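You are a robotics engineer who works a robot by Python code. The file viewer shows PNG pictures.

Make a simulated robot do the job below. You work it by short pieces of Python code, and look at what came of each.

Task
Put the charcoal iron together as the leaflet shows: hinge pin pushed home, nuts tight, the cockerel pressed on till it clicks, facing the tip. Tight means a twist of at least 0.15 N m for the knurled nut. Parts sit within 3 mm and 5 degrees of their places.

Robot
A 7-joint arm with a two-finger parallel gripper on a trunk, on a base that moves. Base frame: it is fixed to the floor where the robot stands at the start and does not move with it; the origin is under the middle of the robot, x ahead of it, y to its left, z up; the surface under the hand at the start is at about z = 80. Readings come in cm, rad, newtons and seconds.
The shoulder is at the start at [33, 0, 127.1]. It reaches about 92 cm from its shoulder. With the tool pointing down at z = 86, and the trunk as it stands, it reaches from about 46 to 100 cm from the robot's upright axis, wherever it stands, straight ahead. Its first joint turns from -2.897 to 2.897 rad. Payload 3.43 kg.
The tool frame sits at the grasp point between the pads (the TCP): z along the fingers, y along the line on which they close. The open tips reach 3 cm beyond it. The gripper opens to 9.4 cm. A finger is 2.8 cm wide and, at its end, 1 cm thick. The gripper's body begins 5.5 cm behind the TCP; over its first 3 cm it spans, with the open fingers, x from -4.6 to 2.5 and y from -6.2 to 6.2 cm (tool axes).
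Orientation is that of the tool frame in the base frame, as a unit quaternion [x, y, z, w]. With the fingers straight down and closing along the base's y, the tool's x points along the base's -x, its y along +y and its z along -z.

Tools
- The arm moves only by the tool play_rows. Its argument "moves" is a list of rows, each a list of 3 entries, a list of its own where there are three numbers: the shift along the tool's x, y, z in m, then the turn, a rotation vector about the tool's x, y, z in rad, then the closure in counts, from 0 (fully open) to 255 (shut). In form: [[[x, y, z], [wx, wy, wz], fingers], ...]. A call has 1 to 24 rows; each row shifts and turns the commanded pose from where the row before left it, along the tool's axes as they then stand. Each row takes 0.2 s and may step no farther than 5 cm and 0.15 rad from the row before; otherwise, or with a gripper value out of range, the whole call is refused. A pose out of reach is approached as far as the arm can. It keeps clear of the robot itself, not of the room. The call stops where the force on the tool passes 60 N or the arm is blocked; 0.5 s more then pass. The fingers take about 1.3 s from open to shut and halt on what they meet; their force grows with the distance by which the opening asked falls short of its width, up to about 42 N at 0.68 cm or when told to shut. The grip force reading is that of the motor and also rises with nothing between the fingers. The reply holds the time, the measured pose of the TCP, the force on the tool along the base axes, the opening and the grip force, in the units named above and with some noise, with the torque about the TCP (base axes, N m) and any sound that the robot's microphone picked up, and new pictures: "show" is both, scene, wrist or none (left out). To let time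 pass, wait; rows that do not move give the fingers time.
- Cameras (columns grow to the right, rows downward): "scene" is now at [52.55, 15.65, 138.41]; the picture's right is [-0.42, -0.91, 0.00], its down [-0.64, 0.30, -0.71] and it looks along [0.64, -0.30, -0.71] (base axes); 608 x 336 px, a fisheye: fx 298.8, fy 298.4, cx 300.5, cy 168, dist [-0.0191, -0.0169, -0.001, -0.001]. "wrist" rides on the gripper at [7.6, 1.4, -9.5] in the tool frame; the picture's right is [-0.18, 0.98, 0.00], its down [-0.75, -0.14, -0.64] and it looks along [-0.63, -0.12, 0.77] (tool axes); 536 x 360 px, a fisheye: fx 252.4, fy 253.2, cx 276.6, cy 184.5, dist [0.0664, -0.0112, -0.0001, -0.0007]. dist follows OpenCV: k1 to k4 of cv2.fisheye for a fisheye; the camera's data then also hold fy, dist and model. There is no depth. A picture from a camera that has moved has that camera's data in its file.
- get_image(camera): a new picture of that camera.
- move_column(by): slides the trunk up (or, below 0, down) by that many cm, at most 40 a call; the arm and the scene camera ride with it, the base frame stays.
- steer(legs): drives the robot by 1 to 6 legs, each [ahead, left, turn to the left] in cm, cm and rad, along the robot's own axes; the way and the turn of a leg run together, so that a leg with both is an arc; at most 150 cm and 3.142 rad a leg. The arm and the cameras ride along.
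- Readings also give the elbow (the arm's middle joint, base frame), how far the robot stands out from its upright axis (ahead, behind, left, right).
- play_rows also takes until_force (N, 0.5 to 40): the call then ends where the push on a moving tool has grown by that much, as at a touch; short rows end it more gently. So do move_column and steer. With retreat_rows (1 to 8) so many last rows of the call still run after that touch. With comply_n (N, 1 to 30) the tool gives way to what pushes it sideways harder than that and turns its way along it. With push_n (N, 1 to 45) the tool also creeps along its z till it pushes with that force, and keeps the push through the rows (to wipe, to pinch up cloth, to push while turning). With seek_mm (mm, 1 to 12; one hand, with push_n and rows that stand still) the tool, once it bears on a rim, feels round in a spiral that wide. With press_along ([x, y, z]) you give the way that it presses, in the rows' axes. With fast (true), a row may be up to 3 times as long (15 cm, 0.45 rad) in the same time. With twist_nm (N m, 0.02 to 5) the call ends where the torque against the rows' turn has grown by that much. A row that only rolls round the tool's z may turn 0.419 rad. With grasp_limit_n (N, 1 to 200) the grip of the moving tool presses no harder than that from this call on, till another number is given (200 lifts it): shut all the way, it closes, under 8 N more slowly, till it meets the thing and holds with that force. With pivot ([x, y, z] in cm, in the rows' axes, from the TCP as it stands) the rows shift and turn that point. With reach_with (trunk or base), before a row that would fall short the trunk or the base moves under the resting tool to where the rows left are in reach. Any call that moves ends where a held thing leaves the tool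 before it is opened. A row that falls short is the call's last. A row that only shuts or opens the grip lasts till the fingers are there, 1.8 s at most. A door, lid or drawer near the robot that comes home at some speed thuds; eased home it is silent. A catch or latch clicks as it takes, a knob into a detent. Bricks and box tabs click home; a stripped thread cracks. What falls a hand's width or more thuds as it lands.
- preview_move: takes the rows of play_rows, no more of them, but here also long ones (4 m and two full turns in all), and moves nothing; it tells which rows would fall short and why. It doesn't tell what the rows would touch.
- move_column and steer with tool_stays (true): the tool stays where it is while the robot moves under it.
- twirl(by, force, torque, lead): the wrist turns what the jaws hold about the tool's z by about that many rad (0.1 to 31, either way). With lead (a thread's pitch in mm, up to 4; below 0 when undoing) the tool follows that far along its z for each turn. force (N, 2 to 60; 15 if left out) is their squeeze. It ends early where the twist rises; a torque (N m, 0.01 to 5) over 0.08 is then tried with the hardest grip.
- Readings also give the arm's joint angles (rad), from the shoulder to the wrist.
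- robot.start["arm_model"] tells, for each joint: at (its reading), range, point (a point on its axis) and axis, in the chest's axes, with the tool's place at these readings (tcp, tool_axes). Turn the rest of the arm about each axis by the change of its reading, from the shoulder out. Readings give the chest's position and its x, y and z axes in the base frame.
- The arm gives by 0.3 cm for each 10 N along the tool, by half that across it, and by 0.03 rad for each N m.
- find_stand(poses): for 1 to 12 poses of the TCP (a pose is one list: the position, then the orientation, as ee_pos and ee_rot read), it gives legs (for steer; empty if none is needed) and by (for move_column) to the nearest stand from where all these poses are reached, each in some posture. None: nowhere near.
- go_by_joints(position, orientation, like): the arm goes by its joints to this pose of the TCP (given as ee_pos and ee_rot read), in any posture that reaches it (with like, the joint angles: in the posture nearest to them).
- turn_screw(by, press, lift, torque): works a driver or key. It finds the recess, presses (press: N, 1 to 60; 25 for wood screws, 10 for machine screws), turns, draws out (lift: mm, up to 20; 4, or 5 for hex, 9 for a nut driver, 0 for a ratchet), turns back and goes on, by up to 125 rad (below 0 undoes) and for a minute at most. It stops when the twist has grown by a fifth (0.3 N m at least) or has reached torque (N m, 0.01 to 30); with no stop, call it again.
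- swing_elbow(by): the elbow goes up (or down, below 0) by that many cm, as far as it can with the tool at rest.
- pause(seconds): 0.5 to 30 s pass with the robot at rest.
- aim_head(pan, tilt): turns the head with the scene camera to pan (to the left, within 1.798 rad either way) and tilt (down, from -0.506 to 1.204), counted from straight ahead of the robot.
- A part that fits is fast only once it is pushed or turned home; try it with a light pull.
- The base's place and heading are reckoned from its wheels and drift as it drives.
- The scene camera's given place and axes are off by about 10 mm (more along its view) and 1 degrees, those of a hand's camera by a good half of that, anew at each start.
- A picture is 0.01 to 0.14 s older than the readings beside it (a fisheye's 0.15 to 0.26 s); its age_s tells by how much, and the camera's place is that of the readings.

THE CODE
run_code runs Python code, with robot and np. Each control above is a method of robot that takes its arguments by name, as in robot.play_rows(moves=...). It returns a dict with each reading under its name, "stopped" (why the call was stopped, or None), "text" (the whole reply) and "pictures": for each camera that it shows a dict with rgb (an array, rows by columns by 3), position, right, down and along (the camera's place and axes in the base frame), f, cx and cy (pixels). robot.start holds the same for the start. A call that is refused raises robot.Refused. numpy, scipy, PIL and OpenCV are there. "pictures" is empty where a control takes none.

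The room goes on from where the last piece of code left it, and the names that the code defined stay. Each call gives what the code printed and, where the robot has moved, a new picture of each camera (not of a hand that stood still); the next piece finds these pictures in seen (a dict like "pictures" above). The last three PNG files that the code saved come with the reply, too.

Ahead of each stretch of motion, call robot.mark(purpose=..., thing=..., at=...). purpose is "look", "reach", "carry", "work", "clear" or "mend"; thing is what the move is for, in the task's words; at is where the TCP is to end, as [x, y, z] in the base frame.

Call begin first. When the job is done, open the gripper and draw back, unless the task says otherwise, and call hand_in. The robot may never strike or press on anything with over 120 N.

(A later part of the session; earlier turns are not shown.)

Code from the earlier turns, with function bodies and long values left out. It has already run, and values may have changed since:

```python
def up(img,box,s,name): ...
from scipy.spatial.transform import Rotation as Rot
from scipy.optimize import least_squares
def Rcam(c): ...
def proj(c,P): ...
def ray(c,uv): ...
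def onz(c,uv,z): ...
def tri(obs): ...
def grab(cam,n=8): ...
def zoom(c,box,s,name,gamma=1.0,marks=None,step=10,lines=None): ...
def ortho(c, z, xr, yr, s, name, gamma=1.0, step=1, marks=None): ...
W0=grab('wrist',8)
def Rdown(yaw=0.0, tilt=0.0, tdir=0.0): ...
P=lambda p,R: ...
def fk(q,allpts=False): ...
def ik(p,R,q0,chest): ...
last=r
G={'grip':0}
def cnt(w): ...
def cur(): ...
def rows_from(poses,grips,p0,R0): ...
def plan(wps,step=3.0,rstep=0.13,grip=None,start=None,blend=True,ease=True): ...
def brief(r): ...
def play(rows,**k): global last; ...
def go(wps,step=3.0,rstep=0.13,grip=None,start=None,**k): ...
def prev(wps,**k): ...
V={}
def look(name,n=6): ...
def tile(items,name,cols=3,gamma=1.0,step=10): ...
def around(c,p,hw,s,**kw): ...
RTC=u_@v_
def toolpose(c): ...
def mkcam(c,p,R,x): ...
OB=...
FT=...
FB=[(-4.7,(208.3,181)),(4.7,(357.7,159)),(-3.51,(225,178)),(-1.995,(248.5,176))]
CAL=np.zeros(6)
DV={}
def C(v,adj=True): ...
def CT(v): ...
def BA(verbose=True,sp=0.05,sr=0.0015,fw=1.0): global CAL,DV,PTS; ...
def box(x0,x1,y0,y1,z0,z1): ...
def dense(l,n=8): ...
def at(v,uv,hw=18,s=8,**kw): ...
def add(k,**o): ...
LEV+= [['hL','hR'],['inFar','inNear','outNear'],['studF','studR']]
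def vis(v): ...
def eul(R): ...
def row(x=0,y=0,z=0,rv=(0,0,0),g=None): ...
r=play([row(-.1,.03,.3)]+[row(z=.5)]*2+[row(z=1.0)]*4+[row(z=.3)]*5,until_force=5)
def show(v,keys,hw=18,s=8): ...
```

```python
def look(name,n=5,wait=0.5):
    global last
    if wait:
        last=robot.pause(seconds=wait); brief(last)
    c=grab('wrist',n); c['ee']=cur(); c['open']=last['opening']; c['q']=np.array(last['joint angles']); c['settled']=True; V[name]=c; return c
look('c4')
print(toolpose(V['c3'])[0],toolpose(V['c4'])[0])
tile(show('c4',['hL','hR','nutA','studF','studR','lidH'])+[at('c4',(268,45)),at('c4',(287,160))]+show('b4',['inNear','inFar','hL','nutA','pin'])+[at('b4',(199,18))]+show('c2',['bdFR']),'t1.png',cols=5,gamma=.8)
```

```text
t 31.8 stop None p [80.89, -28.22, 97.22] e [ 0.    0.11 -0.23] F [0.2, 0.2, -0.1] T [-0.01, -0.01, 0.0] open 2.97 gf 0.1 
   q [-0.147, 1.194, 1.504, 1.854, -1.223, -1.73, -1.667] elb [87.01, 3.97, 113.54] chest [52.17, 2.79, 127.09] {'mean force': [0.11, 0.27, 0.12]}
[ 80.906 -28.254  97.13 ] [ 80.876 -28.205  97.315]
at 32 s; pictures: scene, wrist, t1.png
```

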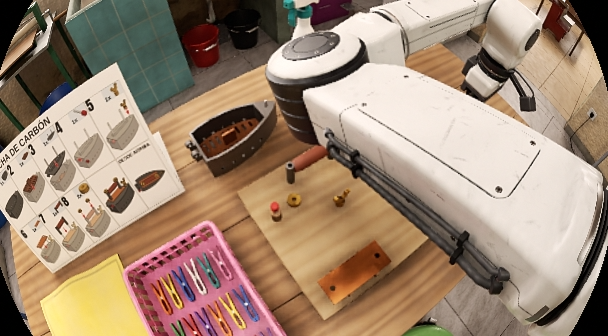

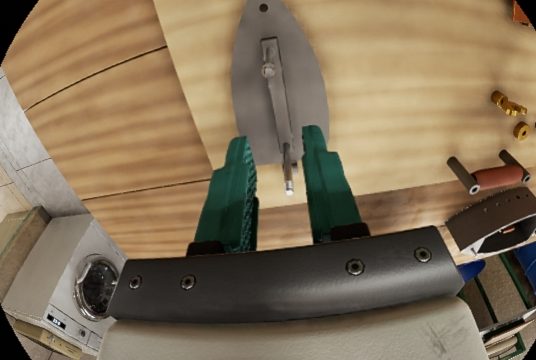

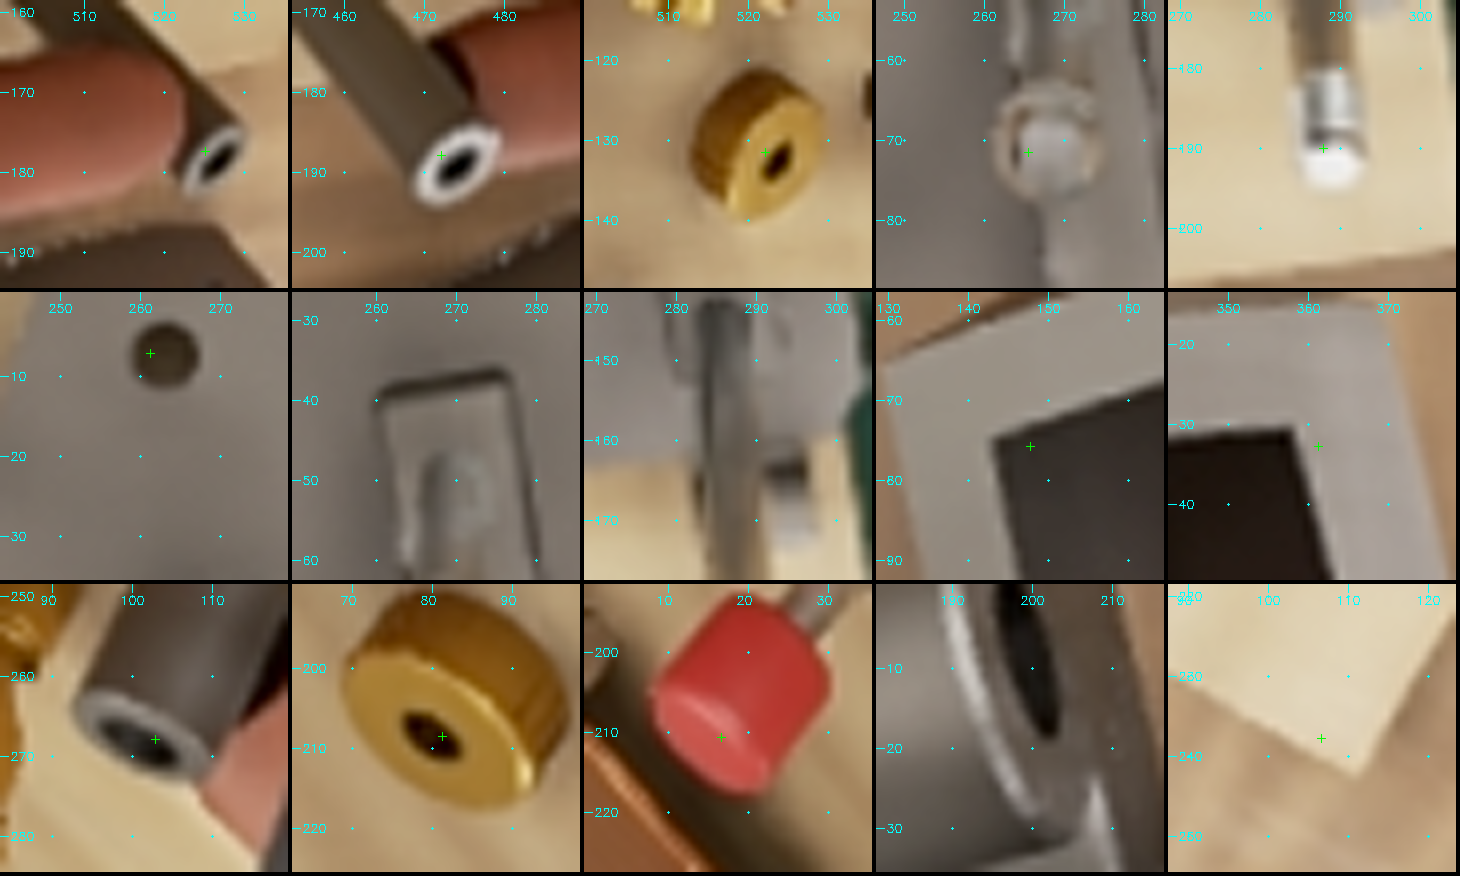

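```python
PTC=np.array([7.6,1.44,-9.48])
def toolpose(c):
    u_,_,v_=np.linalg.svd(Rcam(c)); R=u_@v_@RTC.T; p=c['position']-R@PTC
    if 'ee' in c:
        p=(p+c['ee'][0])/2; R=Rot.concatenate([Rot.from_matrix(R),c['ee'][1]]).mean().as_matrix()
    return p,R
SIG={'c2':(.4,.04),'b1':(.3,.01),'c1':(.3,.01),'b2':(.25,.008)}
DIST=[]
def BA(verbose=True,fw=1.0,only=None):
    global CAL,PTS,DV
    from scipy.sparse import lil_matrix
    ks=[k for k in OB if len(OB[k])>1]; vs=sorted({v for k in ks for v in OB[k]}); TP={v:toolpose(V[v]) for v in vs}
    sg=np.array([SIG.get(v,(.08,.002) if V[v].get('settled') or v in ('a5','w1','b4') else (.2,.004)) for v in vs])
    p0=np.array([tri([(C(v),uv) for v,uv in OB[k].items()])[0] for k in ks])
    def un(x): return x[:6],x[6:10],x[10:10+6*len(vs)].reshape(-1,6),x[10+6*len(vs):].reshape(-1,3)
    IDX={v:[j for j,k in enumerate(ks) if v in OB[k]] for v in vs}; UV={v:np.array([OB[ks[j]][v] for j in IDX[v]]) for v in vs}
    def res(x,det=False):
        cal,f,dv,Pp=un(x); out=[cal[:3]/0.01,cal[3:]/0.5,(dv[:,:3]/sg[:,1:]).ravel(),(dv[:,3:]/sg[:,:1]).ravel(),[(f[0]-1.4)/.1,(f[1]-3)/.1,f[2]/.1,f[3]/.05]]; D={}
        for i,v in enumerate(vs):
            c=mkcam(V[v],TP[v][0]+dv[i,3:],Rot.from_rotvec(dv[i,:3]).as_matrix()@TP[v][1],cal)
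            e=proj(c,Pp[IDX[v]])-UV[v]; out.append(e.ravel()/0.3)
            if det:
                for j,ee in zip(IDX[v],e): D[(ks[j],v)]=ee
        for L in LEV:
            z=Pp[[ks.index(k) for k in L],2]; out.append((z-z.mean())/0.01)
        for a,b,d,s_ in DIST: out.append([(np.linalg.norm(Pp[ks.index(a)]-Pp[ks.index(b)])-d)/s_])
        c=mkcam(W0,np.zeros(3),np.eye(3),cal)
        e1=proj(c,[[f[0],y+np.sign(y)*f[2],f[1]] for y,_ in FT])-[u for _,u in FT]
        e2=proj(c,[[-f[0]+f[3],y+np.sign(y)*f[2],f[1]] for y,_ in FB])-[u for _,u in FB]
        out+= [fw*e1.ravel()/.4,fw*(e2/[.7,2]).ravel()]
        if det: return D,e1,e2
        return np.concatenate(out)
    s=least_squares(res,np.r_[CAL,1.4,3,0,0,np.array([DV.get(v,np.zeros(6)) for v in vs]).ravel(),p0.ravel()],loss='soft_l1',f_scale=2,x_scale='jac',max_nfev=25)
    cal,f,dv,Pp=un(s.x); CAL=cal.copy(); PTS=dict(zip(ks,Pp)); DV=dict(zip(vs,dv)); D,e1,e2=res(s.x,True)
    sd=np.sqrt(np.diag(np.linalg.inv(s.jac.T@s.jac)))
    print('rot deg',np.degrees(cal[:3]),'t',cal[3:],'sd',np.degrees(sd[:3]),sd[3:6],'f',f,'cost',s.cost)
    if verbose:
        for k in ks:
            bad={v:D[(k,v)].round(1).tolist() for v in OB[k] if abs(D[(k,v)]).max()>.5}
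            if only is None or k in only or bad: print(k,PTS[k].round(2),bad or '')
        for v in vs:
            if only is None or v in only: print(v,np.degrees(DV[v][:3]).round(2),DV[v][3:].round(2))
add('inNear',c1=(216,27.8),c2=(415.7,14.9),b4=(142.7,74.7)); add('inFar',c1=(338.8,22.1),c2=(459.2,83.8),b4=(358.2,30.4))
add('outNear',c1=(208.8,20.8),c2=(416.8,6.8),b4=(129,65.6))
add('hL',c1=(125.9,182.9),c4=(526.1,178.4),b4=(100.8,268.4)); add('hR',c1=(157.9,246.8),c2=(138.8,124.4),c4=(474.1,189))
add('nutA',c1=(108.4,140),c4=(523.6,132.6),b4=(79.9,208.6)); add('pin',b4=(14.6,211.6)); add('bdFR',c2=(111.3,242.5))
add('studR',c2=(34.7,209),c4=(289,192.2)); add('studF',c4=(267.8,72.2)); add('lidH',c4=(263.1,7.4),c2=(0.6,140.4)); add('bdFL',c1=(162.6,48.2))
add('frNear',b1=(352,133),c1=(259.8,195.7)); add('tip',b1=(343.3,176.8),c2=(290,185.4))
add('pegTop',b1=(363.8,171.2),c1=(286.2,222.3)); add('pegBase',b1=(358.6,160.2),c1=(284.7,209.3))
add('knA',c2=(443.5,20.6),a1=(323.6,226.2),a3=(516.2,241.6))
add('lidK',a3=(164.4,184.7),a5=(140.7,224.8),a2=(90.2,174.9),b1=(137.3,224))
add('ribF',a3=(91.5,52.5),a5=(33.8,71.8),c4=(276.3,37.5)); add('ribR',a3=(146.3,169.3),a5=(116,211.5),a2=(73.7,162))
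LEV=[['grA','grB','grC'],['bdFR','bdFL'],['lidC','lidH'],['hL','hR'],['inFar','inNear','outNear','frNear','tip','pegBase'],['studF','studR'],['ribF','ribR']]
BA()
```

```text
rot deg [-0.644 -0.333 -0.797] t [ 0.348 -0.269 -0.085] sd [0.079 0.109 0.089] [0.063 0.026 0.128] f [1.369 3.005 0.106 0.   ] cost 186.57903785417386
nutA [89.85  6.23 82.39] 
pin [89.02 10.73 87.11] 
grA [78.5  -9.81 82.14] 
grB [ 78.52 -17.33  82.15] 
grC [ 92.6  -15.8   82.14] 
bdFR [ 98.14 -38.27  81.09] 
bdFL [98.06 14.75 81.09] {'a3': [0.1, -0.5]}
lidC [ 89.96 -24.08  82.17] 
lidH [ 73.18 -28.07  82.17] {'c2': [0.5, -0.2]}
hL [94.02  4.24 87.39] 
hR [94.03 -5.77 87.4 ] 
inFar [112.25  16.94  87.  ] 
inNear [104.45  16.55  87.01] {'a1': [0.3, -0.5]}
outNear [104.01  17.04  87.  ] 
studF [ 76.97 -28.17  90.97] {'b1': [-0.3, 0.5]}
studR [ 86.94 -28.3   90.97] {'a5': [0.0, -0.5], 'c2': [-0.7, 20.1]}
frNear [106.75   2.23  87.  ] 
tip [109.2   -1.96  87.  ] 
pegTop [109.2    0.36  88.69] 
pegBase [109.13   0.37  87.01] 
knA [106.16  18.24  87.33] 
lidK [ 91.07 -27.46  82.04] 
ribF [ 75.98 -27.41  83.22] 
ribR [ 88.01 -27.63  83.22] {'a2': [-0.6, 0.3]}
a1 [ 0.15  0.07 -0.05] [-0.12 -0.01  0.21]
a2 [ 0.01 -0.02 -0.02] [-0.07  0.37  0.06]
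a3 [ 0.05 -0.02  0.03] [0.06 0.35 0.04]
a4 [-0.1   0.07 -0.02] [-0.05 -0.03 -0.12]
a5 [ 0.08 -0.    0.09] [0.05 0.03 0.  ]
b1 [-0.01  0.08  0.07] [-0.07 -0.05  0.1 ]
b2 [-0.17 -0.04 -0.01] [0.04 0.   0.05]
b3 [-0.15  0.06  0.  ] [-0.02  0.05 -0.03]
b4 [-0.01 -0.01 -0.02] [ 0.05 -0.08  0.02]
c1 [-0.05 -0.04  0.06] [0.01 0.05 0.04]
c2 [-0.   -0.1  -2.19] [0.27 0.38 0.  ]
c4 [-0.    0.01 -0.02] [-0.04 -0.03 -0.15]
w1 [-0.06  0.   -0.01] [-0.03 -0.02  0.05]
at 32 s; pictures: none, as the robot has not moved
```

```python
add('studR',c2=(34.7,229)); DIST=[('studF','studR',10.0,.03),('hL','hR',10.0,.03)]
BA(only=['lidH','studF','studR','ribF','ribR','c4','pegBase','knA','lidK'])
robot.mark(purpose='reach',thing='lid',at=[80.8,-28.2,85.35])
go([([80.8,-28.21,86.2],Rdown(-1.0))],step=2.5,start=vis('c4')); look('d1')
tile(show('d1',['lidH','lidC','ribF','nutA','hR']),'t1.png',cols=5,gamma=.8)
```

```text
rot deg [-0.639 -0.317 -0.799] t [ 0.347 -0.268 -0.089] sd [0.078 0.108 0.088] [0.061 0.025 0.127] f [1.37  3.006 0.107 0.001] cost 55.9315512921047
bdFL [98.06 14.76 81.08] {'a3': [0.1, -0.5]}
lidH [ 73.18 -28.09  82.16] 
inNear [104.45  16.55  87.01] {'a1': [0.3, -0.5]}
studF [ 76.97 -28.19  90.96] {'b1': [-0.3, 0.5]}
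studR [ 86.96 -28.32  90.96] {'a3': [-0.0, 0.5], 'c2': [-0.7, 0.4]}
pegBase [109.14   0.38  87.  ] 
knA [106.16  18.25  87.33] 
lidK [ 91.07 -27.47  82.03] 
ribF [ 75.98 -27.43  83.2 ] 
ribR [ 88.02 -27.64  83.2 ] {'a2': [-0.5, 0.3]}
c4 [-0.01  0.01 -0.01] [-0.05 -0.05 -0.13]
t 33.6 stop None p [80.88, -28.2, 86.23] e [-1.15 -0.12  0.23] F [0.1, 0.4, -0.3] T [-0.01, -0.01, 0.02] open 2.97 gf 0.0 
   q [-0.169, 1.072, 1.676, 1.73, -1.061, -1.56, -1.574] elb [84.89, 4.74, 108.84] chest [52.16, 2.79, 127.14] {"joints allow a turn about the tool's z of": [4.712, -1.745]}
t 34.1 stop None p [80.86, -28.19, 86.25] e [-1.15 -0.12  0.23] F [0.1, -0.7, -0.1] T [0.01, 0.0, 0.0] open 2.97 gf 0.0 
   q [-0.169, 1.073, 1.676, 1.73, -1.063, -1.56, -1.576] elb [84.89, 4.74, 108.84] chest [52.17, 2.79, 127.14] {'mean force': [0.19, -0.31, -0.08]}
at 34 s; pictures: scene, wrist, t1.png
```

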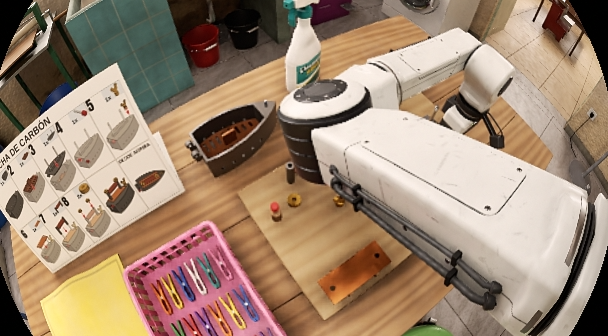

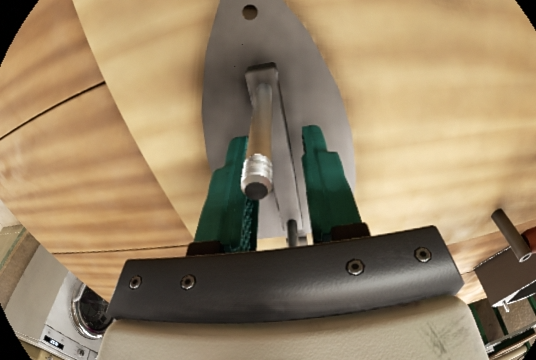

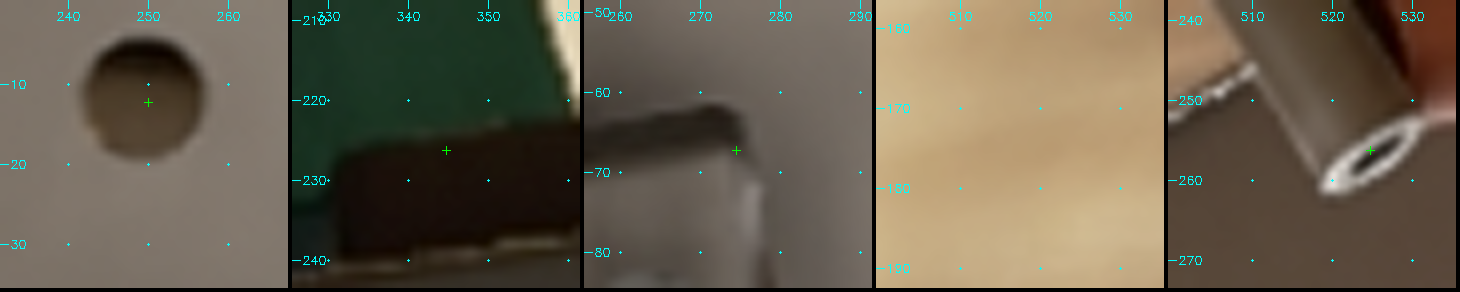

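```python
play([row(z=.5),row(z=.38)],until_force=4)
play([row(g=255)]); look('d2',wait=0)
tile(show('d1',['lidH','studF'],22)+show('d2',['lidH','studF','ribF','hR'],22),'t1.png',cols=3,gamma=.8)
prev([([81,-28,95],None),([100,-5,97],Rdown(55)),([108.7,8,94],Rdown(92.75)),([108.7,8,90.6],None)])
```

```text
t 34.9 stop None p [80.8, -28.11, 85.27] e [-1.26 -0.12  0.34] F [-0.1, -1.0, 0.7] T [0.01, -0.03, -0.02] open 2.97 gf 0.1 
   q [-0.171, 1.059, 1.686, 1.719, -1.049, -1.548, -1.567] elb [84.26, 4.48, 108.56] chest [52.17, 2.79, 127.14] {"joints allow a turn about the tool's z of": [4.712, -1.92]}
t 36.5 stop None p [80.75, -28.21, 85.49] e [-1.26 -0.12  0.23] F [-1.3, 0.4, 4.5] T [-0.09, 0.02, -0.05] open 1.56 gf 41.9 
   q [-0.169, 1.059, 1.684, 1.717, -1.049, -1.548, -1.567] elb [84.26, 4.48, 108.56] chest [52.15, 2.8, 127.15] {'mean force': [-0.31, -0.26, 0.54], "joints allow a turn about the tool's z of": [4.712, -1.92]}
every row is in reach
at 37 s; pictures: scene, wrist, t1.png
```

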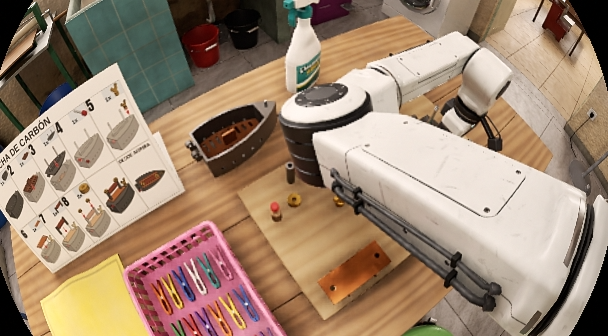

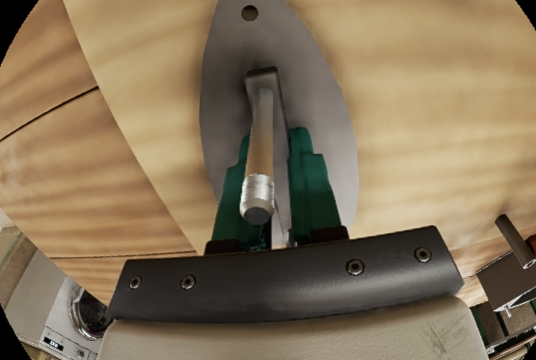

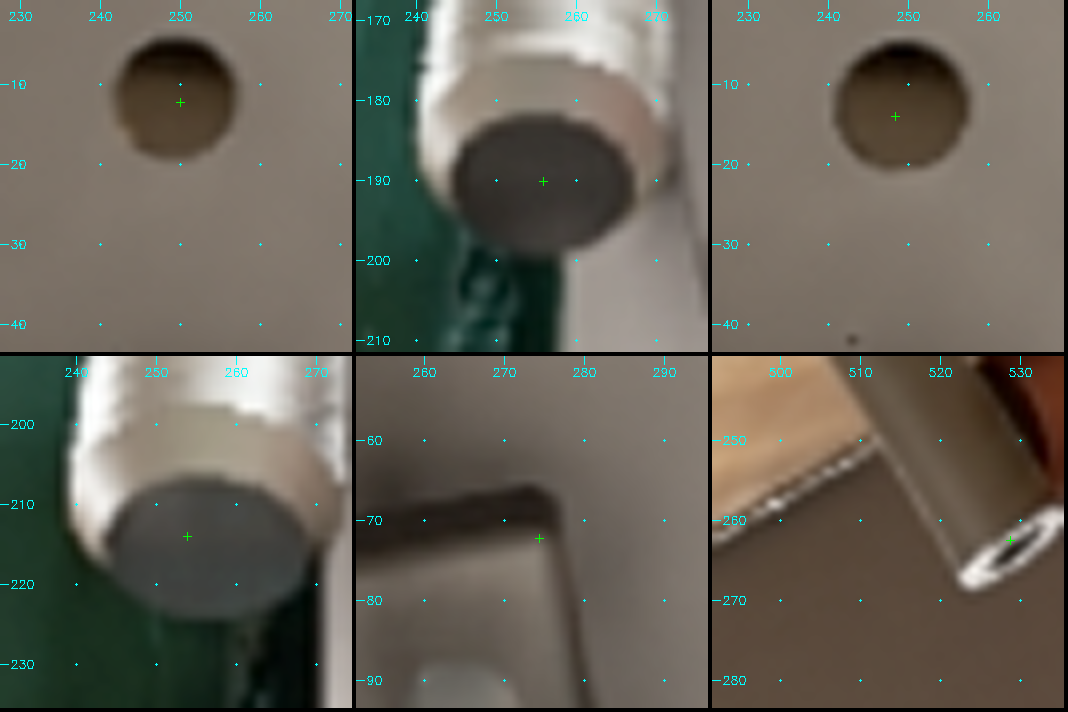

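```python
add('lidH',d1=(249.4,11.8)); add('studF',d1=(255.9,190.4)); add('hR',d1=(525,256.8))
zl=3.2
hT=onz(CT('d2'),[[249.2,12.7]],zl)[0]; sT=onz(CT('d2'),[[256.2,215.3]],zl-8.8)[0]; print(hT,sT)
mid=(PTS['inFar']+PTS['inNear'])/2; peg=(PTS['pegTop']+PTS['pegBase'])/2; e=peg-mid; hd=np.degrees(np.arctan2(e[1],e[0])); print(hd,mid,peg)
Rl=Rdown(hd+180); tg=peg-Rl.apply(hT); tg[2]=93.2; print(tg)
robot.mark(purpose='carry',thing='lid',at=[tg[0],tg[1],90.65])
go([([80.8,-28.2,94],None),([100,-3,96.5],Rdown(60)),([tg[0]-.5,tg[1]-1,95],Rdown(hd+178)),(tg,Rl)]); look('d3')
tile(show('d3',['pegTop','hL','hR','nutA','pin','bdFL','tip'])+[at('d3',(256,212))],'t1.png',cols=4,gamma=.8)
zoom(V['d3'],(130,0,400,250),4,'c1.png',step=20,gamma=.7)
```

```text
[7.671 0.007 3.2  ] [ 3.823  0.026 -5.6  ]
-87.15043031386158 [108.352  16.748  87.003] [109.167   0.376  87.844]
[108.792   8.038  93.2  ]
t 41.0 stop None p [108.72, 8.41, 92.76] e [93.16  0.16 -0.  ] F [0.3, 0.3, -7.0] T [-0.12, -0.05, -0.02] open 1.56 gf 42.0 
   q [-0.766, 1.169, 1.363, 1.22, -1.124, -1.614, -2.028] elb [79.47, 23.84, 113.67] chest [52.27, 2.78, 127.22] {"joints allow a turn about the tool's z of": [5.061, -1.047]}
t 41.5 stop None p [108.8, 8.16, 92.68] e [93.16  0.16 -0.  ] F [-0.1, 0.0, -7.8] T [-0.14, -0.01, -0.01] open 1.56 gf 42.2 
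   q [-0.766, 1.169, 1.363, 1.22, -1.124, -1.614, -2.028] elb [79.44, 24.15, 113.3] chest [52.27, 2.78, 127.2] {'mean force': [0.36, 0.22, -7.45]}
at 42 s; pictures: scene, wrist, t1.png, c1.png
```

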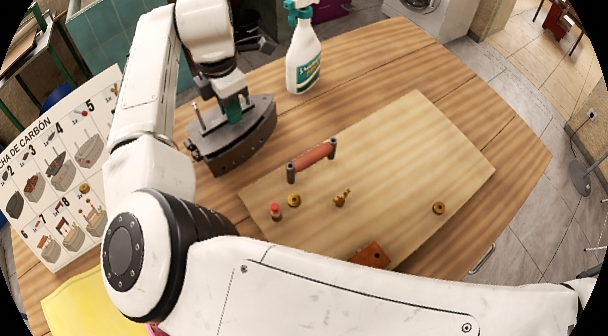

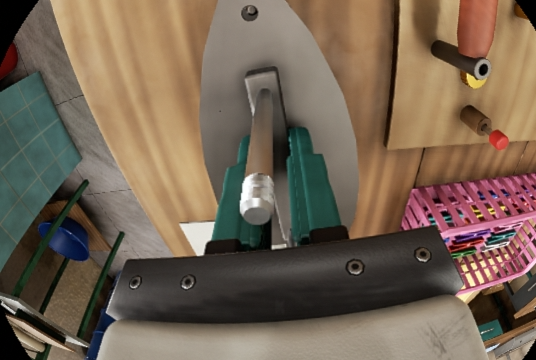

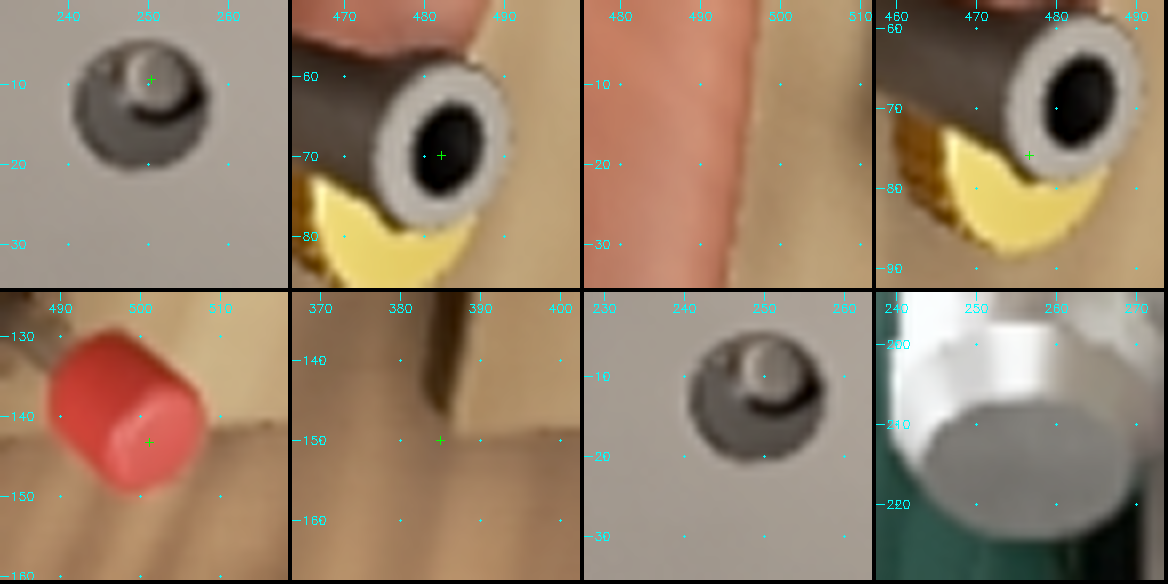

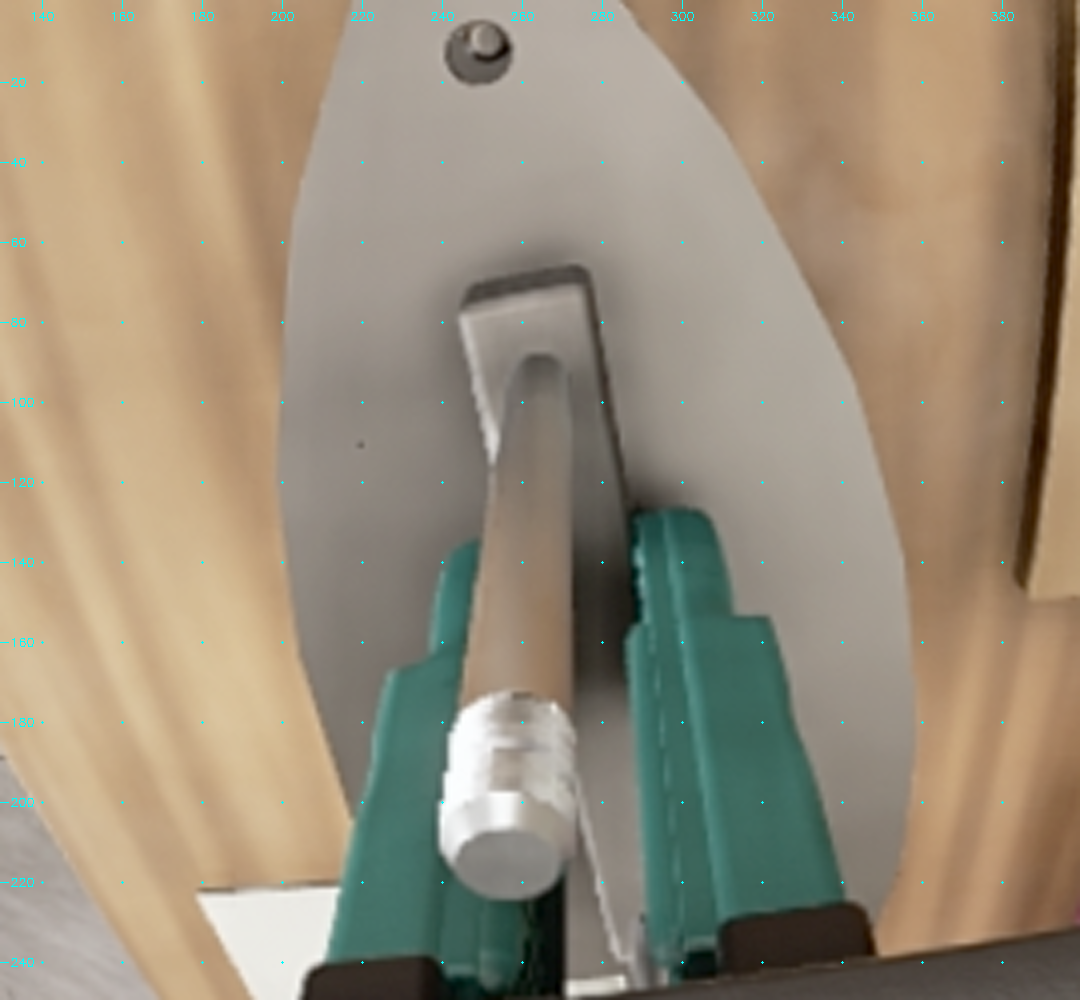

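```python
add('pegTop',d3=(251.0,9.0)); add('hL',d3=(482.8,69.1)); add('pin',d3=(501.8,143.2)); add('bdFL',d3=(386.7,149.6))
BA(only=['d3','d1','pegTop','pegBase','knA','lidK','lidH','inFar','inNear'])
hT=onz(CT('d3'),[[249.2,12.7]],zl)[0]
mid=(PTS['inFar']+PTS['inNear'])/2; peg=PTS['pegTop']; e=peg-mid; hd=np.degrees(np.arctan2(e[1],e[0]))
p,R=vis('d3'); print(hd,p,eul(R),hT)
print('peg in tool',R.inv().apply(peg-p),'rear mid',R.inv().apply(mid-p),'knA',R.inv().apply(PTS['knA']-p))
S3=grab('scene',6); zoom(S3,(175,80,290,185),10,'s.png',gamma=.7)
```

```text
rot deg [-0.598 -0.251 -0.787] t [ 0.325 -0.259 -0.086] sd [0.07  0.091 0.078] [0.049 0.023 0.122] f [1.368 3.005 0.104 0.001] cost 61.07283653092408
bdFL [98.02 14.75 81.07] {'a3': [0.1, -0.6], 'd3': [-0.7, 0.1]}
lidH [ 73.16 -28.11  82.15] 
inFar [112.23  16.93  86.98] 
inNear [104.43  16.54  86.99] {'a1': [0.3, -0.5]}
studR [ 86.96 -28.32  90.97] {'a3': [-0.0, 0.6], 'c2': [-0.7, 0.5]}
pegTop [109.2    0.37  88.67] 
pegBase [109.12   0.38  86.98] 
knA [106.14  18.24  87.3 ] 
lidK [ 91.07 -27.48  82.03] 
ribR [ 88.   -27.64  83.21] {'a2': [-0.5, 0.3]}
d1 [0.01 0.01 0.04] [ 0.01 -0.   -0.03]
d3 [ 0.   -0.05 -0.09] [0.04 0.01 0.02]
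-86.97955464761289 [108.824   8.174  92.784] [93.125  0.053  0.038] [7.664 0.007 3.2  ]
peg in tool [7.811 0.051 4.111] rear mid [-8.571  0.02   5.804] knA [-10.19    2.126   5.49 ]
at 42 s; pictures: s.png
```

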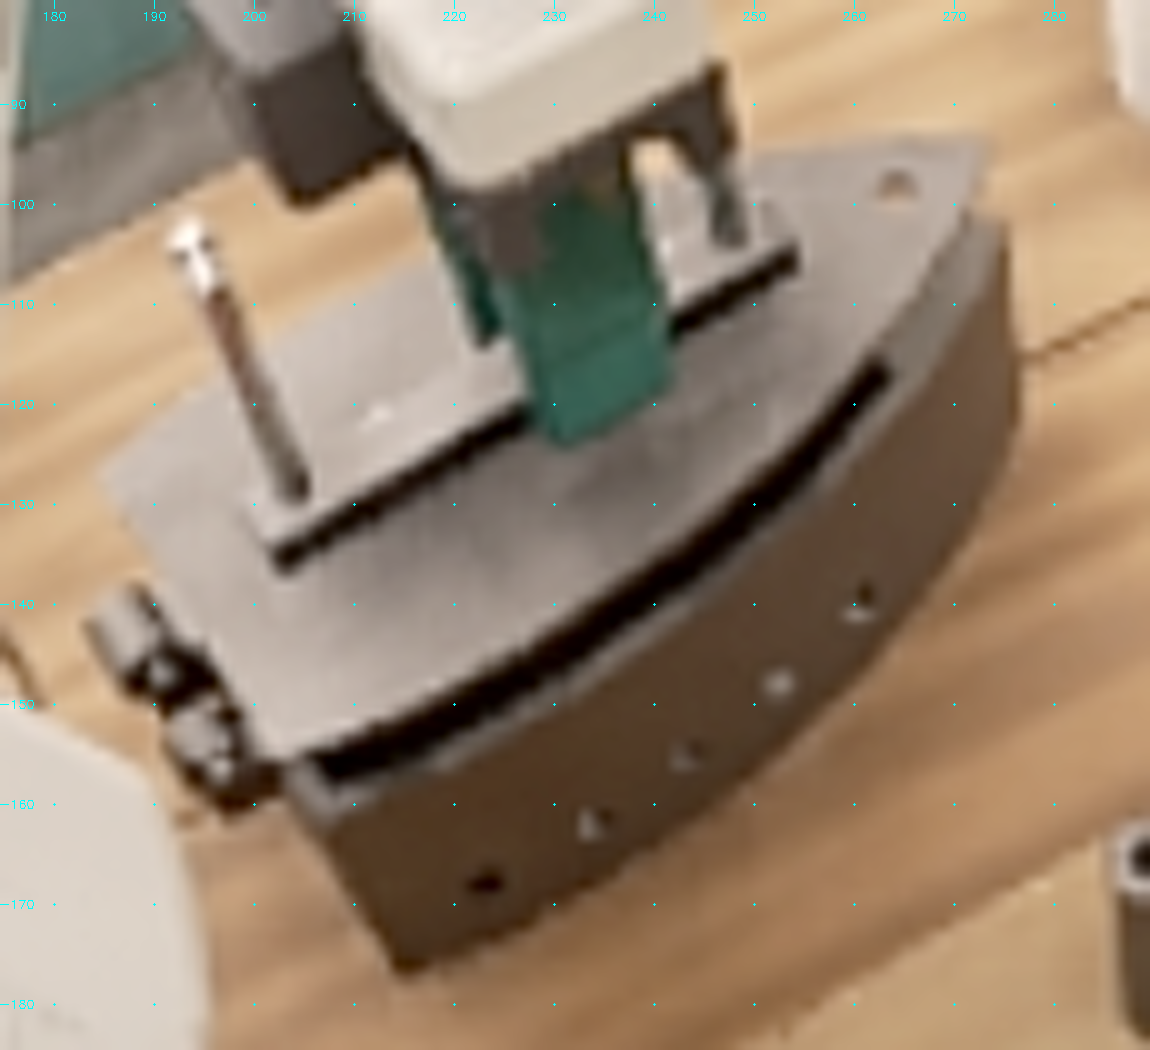

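```python
r=play([row(.14,.03,.1),row(z=.4)]+[row(z=.3)]*8,until_force=8); look('d4')
tile(show('d4',['pegTop','hL','pin','bdFL'])+[at('d4',(256,212))],'t1.png',cols=5,gamma=.8)
S3=grab('scene',6); zoom(S3,(175,80,290,185),10,'s.png',gamma=.7)
```

```text
t 44.1 stop stopped in row 10: the force on the tool changed by as much as was asked; the commanded pose now lies on the row's line, as far along as the tool got p [108.7, 8.05, 90.48] e [93.16  0.16 -0.  ] F [0.6, 0.4, -5.1] T [0.05, 0.08, -0.03] open 1.56 gf 42.3 
   q [-0.759, 1.138, 1.368, 1.194, -1.096, -1.587, -2.014] elb [79.61, 23.42, 112.24] chest [52.26, 2.78, 127.2] {"joints allow a turn about the tool's z of": [5.061, -1.047], 'stopped in row 10': "the force on the tool changed by as much as was asked; the commanded pose now lies on the row's line, as far along as the tool got"}
t 44.6 stop None p [108.65, 8.1, 90.47] e [93.16  0.16 -0.  ] F [-1.1, 0.3, -3.0] T [-0.04, -0.15, 0.08] open 1.56 gf 42.3 
   q [-0.761, 1.138, 1.37, 1.197, -1.096, -1.587, -2.014] elb [79.3, 23.6, 112.45] chest [52.26, 2.78, 127.21] {'mean force': [0.51, 0.21, -4.46]}
at 45 s; pictures: scene, wrist, t1.png, s.png
```

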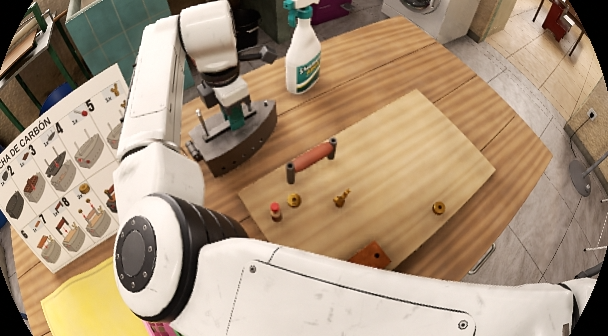

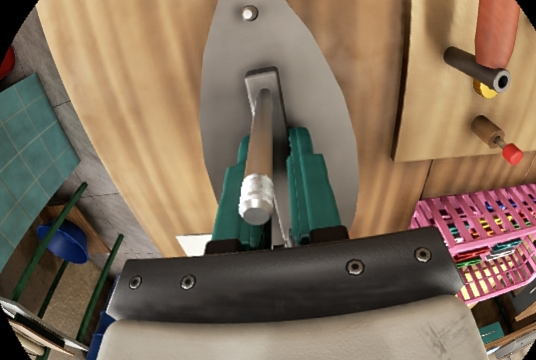

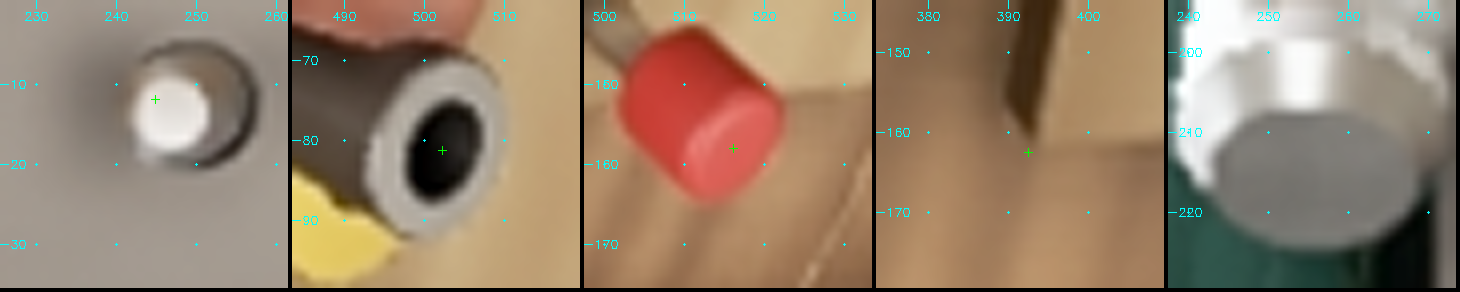

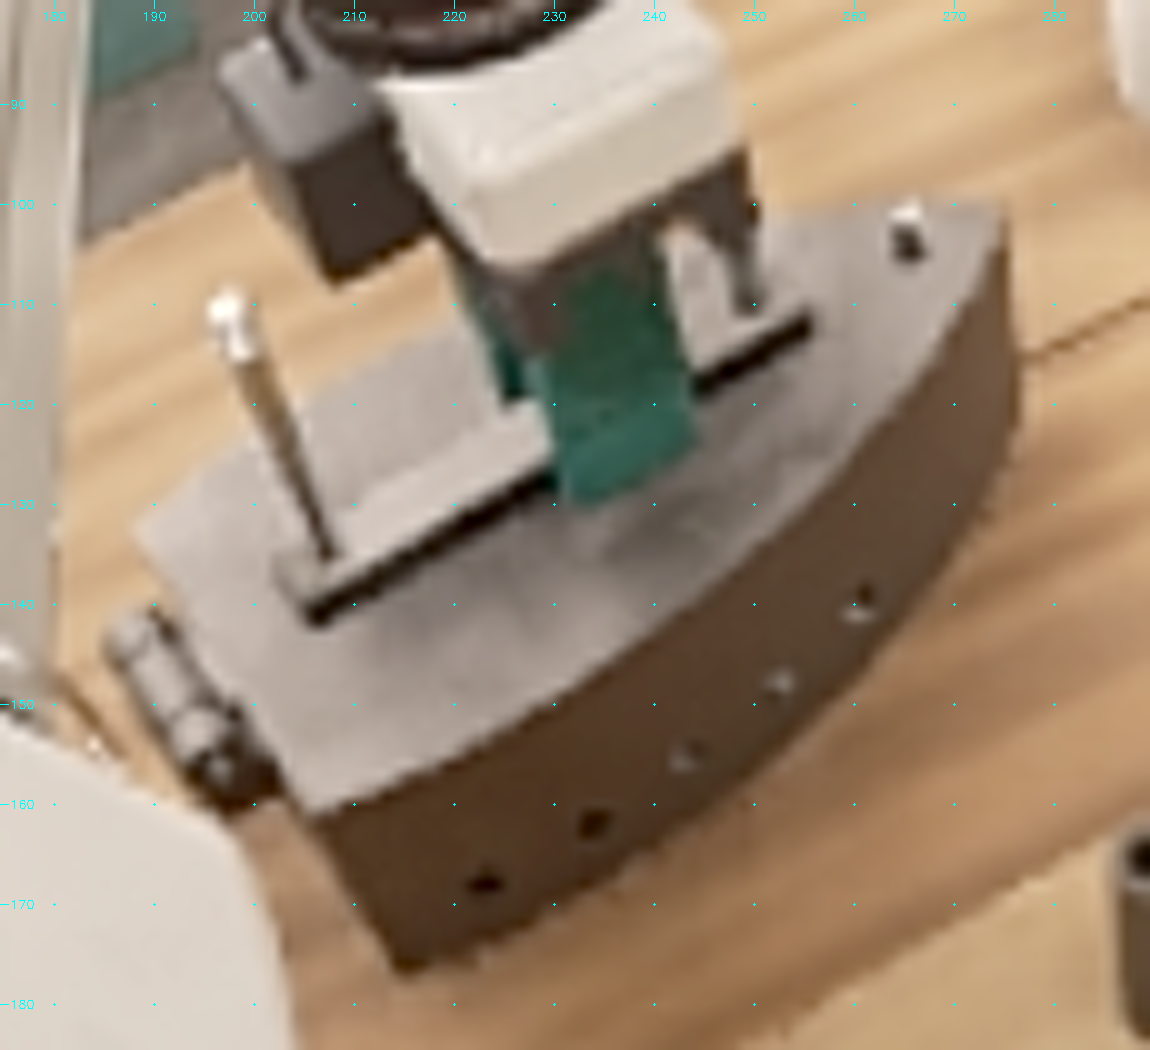

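```python
print('peg',onz(CT('d4'),[[246.8,13.6]],1.82),'hole',onz(CT('d4'),[[249.2,12.7]],3.2))
def circ(c,r,ax=(0,0,1),n=33):
    ax=np.array(ax,float); ax/=np.linalg.norm(ax); a=np.cross(ax,[0,1,0] if abs(ax[1])<.9 else [1,0,0]); a/=np.linalg.norm(a); b=np.cross(ax,a)
    t=np.linspace(0,2*np.pi,n); return np.array(c)+r*(np.outer(np.cos(t),a)+np.outer(np.sin(t),b))
pp=PTS['pin']; Z=np.array([0,0,1.]); print(pp)
print('holder',tri([(C('a2'),(397.8,113.8)),(C('a3'),(516.2,132.8)),(C('w1'),(77.6,128.2))]))
L=[circ(pp,.7),circ(pp-1.4*Z,.7),circ(pp-3.5*Z,.25),circ(pp-3.5*Z,.9),circ(pp-6*Z,.9)]
ua=np.array([np.cos(np.radians(hd+90)),np.sin(np.radians(hd+90)),0]); kA=PTS['knA']
L2=[circ(kA+ua*s,r,ua) for s in (0,1.15,3.1,4.25) for r in (.8,)]+[circ(kA+ua*s,.32,ua) for s in (0,1.15,3.1)]
tile([around(C(v),pp-2.7*Z,38,6,lines=L) for v in ['a2','b4','d4']]+[around(C('c2'),kA+2*ua,38,6,lines=L2),around(C('b4'),kA+.8*ua,38,6,lines=L2),around(C('b3'),kA+2*ua,46,5,lines=L2)],'t1.png',gamma=.8)
print('basket',tri([(C('a1'),(352,137)),(C('a2'),(498,153)),(C('w1'),(131,146))]))
```

```text
peg [[7.676 0.03  1.82 ]] hole [[7.664 0.007 3.2  ]]
[89.023 10.734 87.111]
holder (array([89.009, 10.744, 84.236]), [array([0.2, 0.2]), array([-0.2,  0.1]), array([-0.1, -0.2])])
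basket (array([92.44 , 21.638, 88.139]), [array([-0.1, -0.3]), array([0. , 0.1]), array([0. , 0.1])])
at 45 s; pictures: t1.png
```

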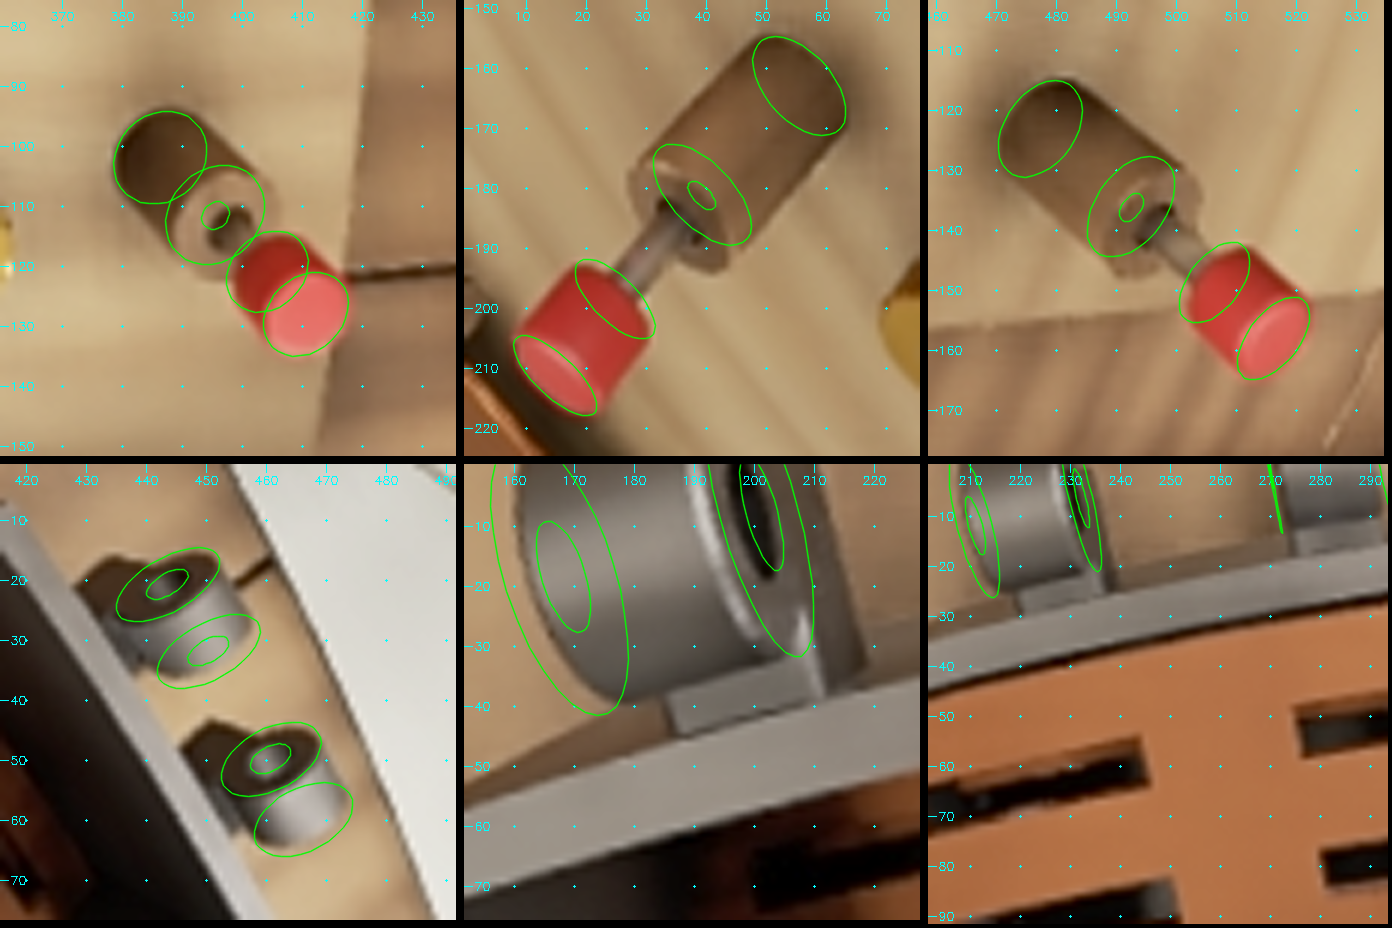

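```python
A=52; dP=np.array([-np.sin(np.radians(A)),0,np.cos(np.radians(A))])
corner=np.array([-1.35,0,2.95]); headT=corner+0.25*dP-0.7*dP
Rp=Rdown(90,A,-90); print(Rp.apply(dP)); pk=PTS['pin']-0.7*Z-Rp.apply(headT)
Ri=Rdown(hd+90,90-A,hd+90); print(Ri.apply(dP)); pi_=kA-ua*6.0-Ri.apply(headT); print(pk,pi_)
pre=pk-Rp.apply([0,0,3])+Z*1.0
prev([([108.6,8.1,95],None),([99,11,97],Rdown(92,22,-90)),(pre,Rp),(pk,None),(pk+7*Z,None),(pi_+[-2,-1,4],Ri),(pi_,None)])
print(proj(CT('d3'),[headT,headT+5.2*dP]))
robot.mark(purpose='clear',thing='lid',at=[108.6,8.1,95])
play([row(g=cnt(3.2))]); look('d5',wait=0)
robot.mark(purpose='reach',thing='hinge pin',at=pk.tolist())
go([([108.6,8.1,95],None),([105,8.5,97.5],Rdown(93,3,-90)),([98,11.5,97],Rdown(92,22,-90))]); look('e1')
```

```text
[ 0.  0. -1.]
[0.999 0.053 0.   ]
[89.023 12.228 88.842] [97.723 17.792 88.797]
every row is in reach
[[280.44  167.989]
 [287.819 184.969]]
t 45.8 stop None p [108.69, 8.22, 90.38] e [93.16  0.16 -0.  ] F [0.1, -0.5, 0.2] T [-0.01, 0.0, 0.01] open 3.16 gf 0.2 
   q [-0.759, 1.136, 1.367, 1.192, -1.094, -1.587, -2.012] elb [79.3, 23.6, 112.45] chest [52.25, 2.78, 127.22] {'mean force': [-0.17, -0.26, -1.92], "joints allow a turn about the tool's z of": [5.061, -1.047]}
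t 47.7 stop None p [97.96, 11.45, 97.2] e [ 91.89  -0.04 -22.35] F [0.5, 0.1, -0.4] T [0.0, -0.02, -0.03] open 3.16 gf 0.1 
   q [-1.166, 0.99, 1.286, 1.595, -1.354, -1.703, -1.948] elb [67.85, 30.5, 107.81] chest [52.25, 2.78, 127.17] {"joints allow a turn about the tool's z of": [4.887, -1.047]}
t 48.2 stop None p [97.92, 11.47, 97.19] e [ 92.07   0.01 -22.27] F [-0.4, -0.4, -0.6] T [-0.01, -0.04, -0.02] open 3.16 gf 0.0 
   q [-1.166, 0.991, 1.286, 1.595, -1.354, -1.703, -1.948] elb [67.85, 30.5, 107.81] chest [52.24, 2.79, 127.17] {'mean force': [0.2, 0.02, -0.12]}
at 48 s; pictures: scene, wrist
```

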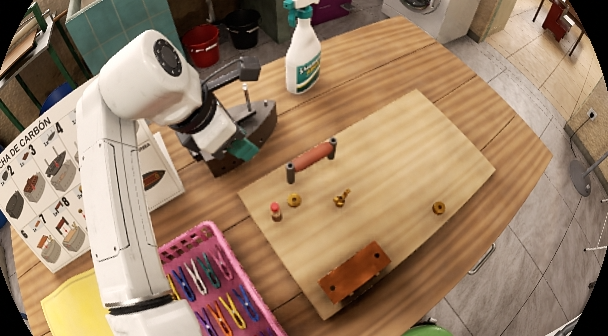

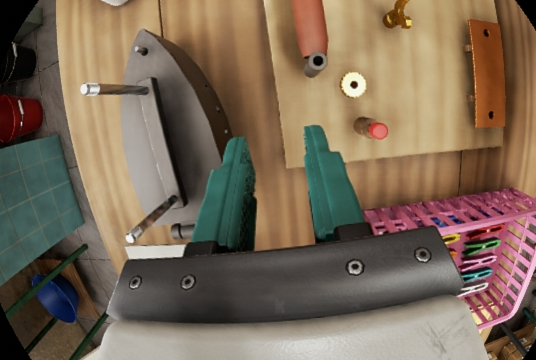

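```python
go([(pre+[1,0.3,2],Rdown(90,48,-90)),(pre,Rp)],step=2.5,rstep=.11); look('e2')
tile(show('e1',['pegTop','hL','pin','nutA','bdFL','tip'])+[at('e1',(88,89)),at('e1',(134,236)),at('e1',(487,33)),at('e1',(491,115))]+show('e2',['pin','nutA','hL','hR','pegTop']),'t1.png',cols=5,gamma=.8)
```

```text
t 49.9 stop None p [89.03, 14.44, 91.67] e [ 90.11   0.22 -51.9 ] F [-0.3, 0.9, 0.2] T [-0.01, 0.0, 0.03] open 3.16 gf 0.0 
   q [-1.534, 0.682, 1.344, 1.517, -1.576, -1.77, -1.546] elb [56.83, 26.74, 98.82] chest [52.24, 2.79, 127.2] {"joints allow a turn about the tool's z of": [4.538, -1.396]}
t 50.4 stop None p [89.02, 14.41, 91.65] e [ 90.03   0.25 -51.72] F [-0.5, 0.7, 0.2] T [0.05, -0.04, -0.02] open 3.16 gf 0.1 
   q [-1.534, 0.682, 1.344, 1.518, -1.574, -1.77, -1.548] elb [56.83, 26.74, 98.82] chest [52.24, 2.79, 127.2] {'mean force': [0.08, 0.05, -0.09]}
at 50 s; pictures: scene, wrist, t1.png
```

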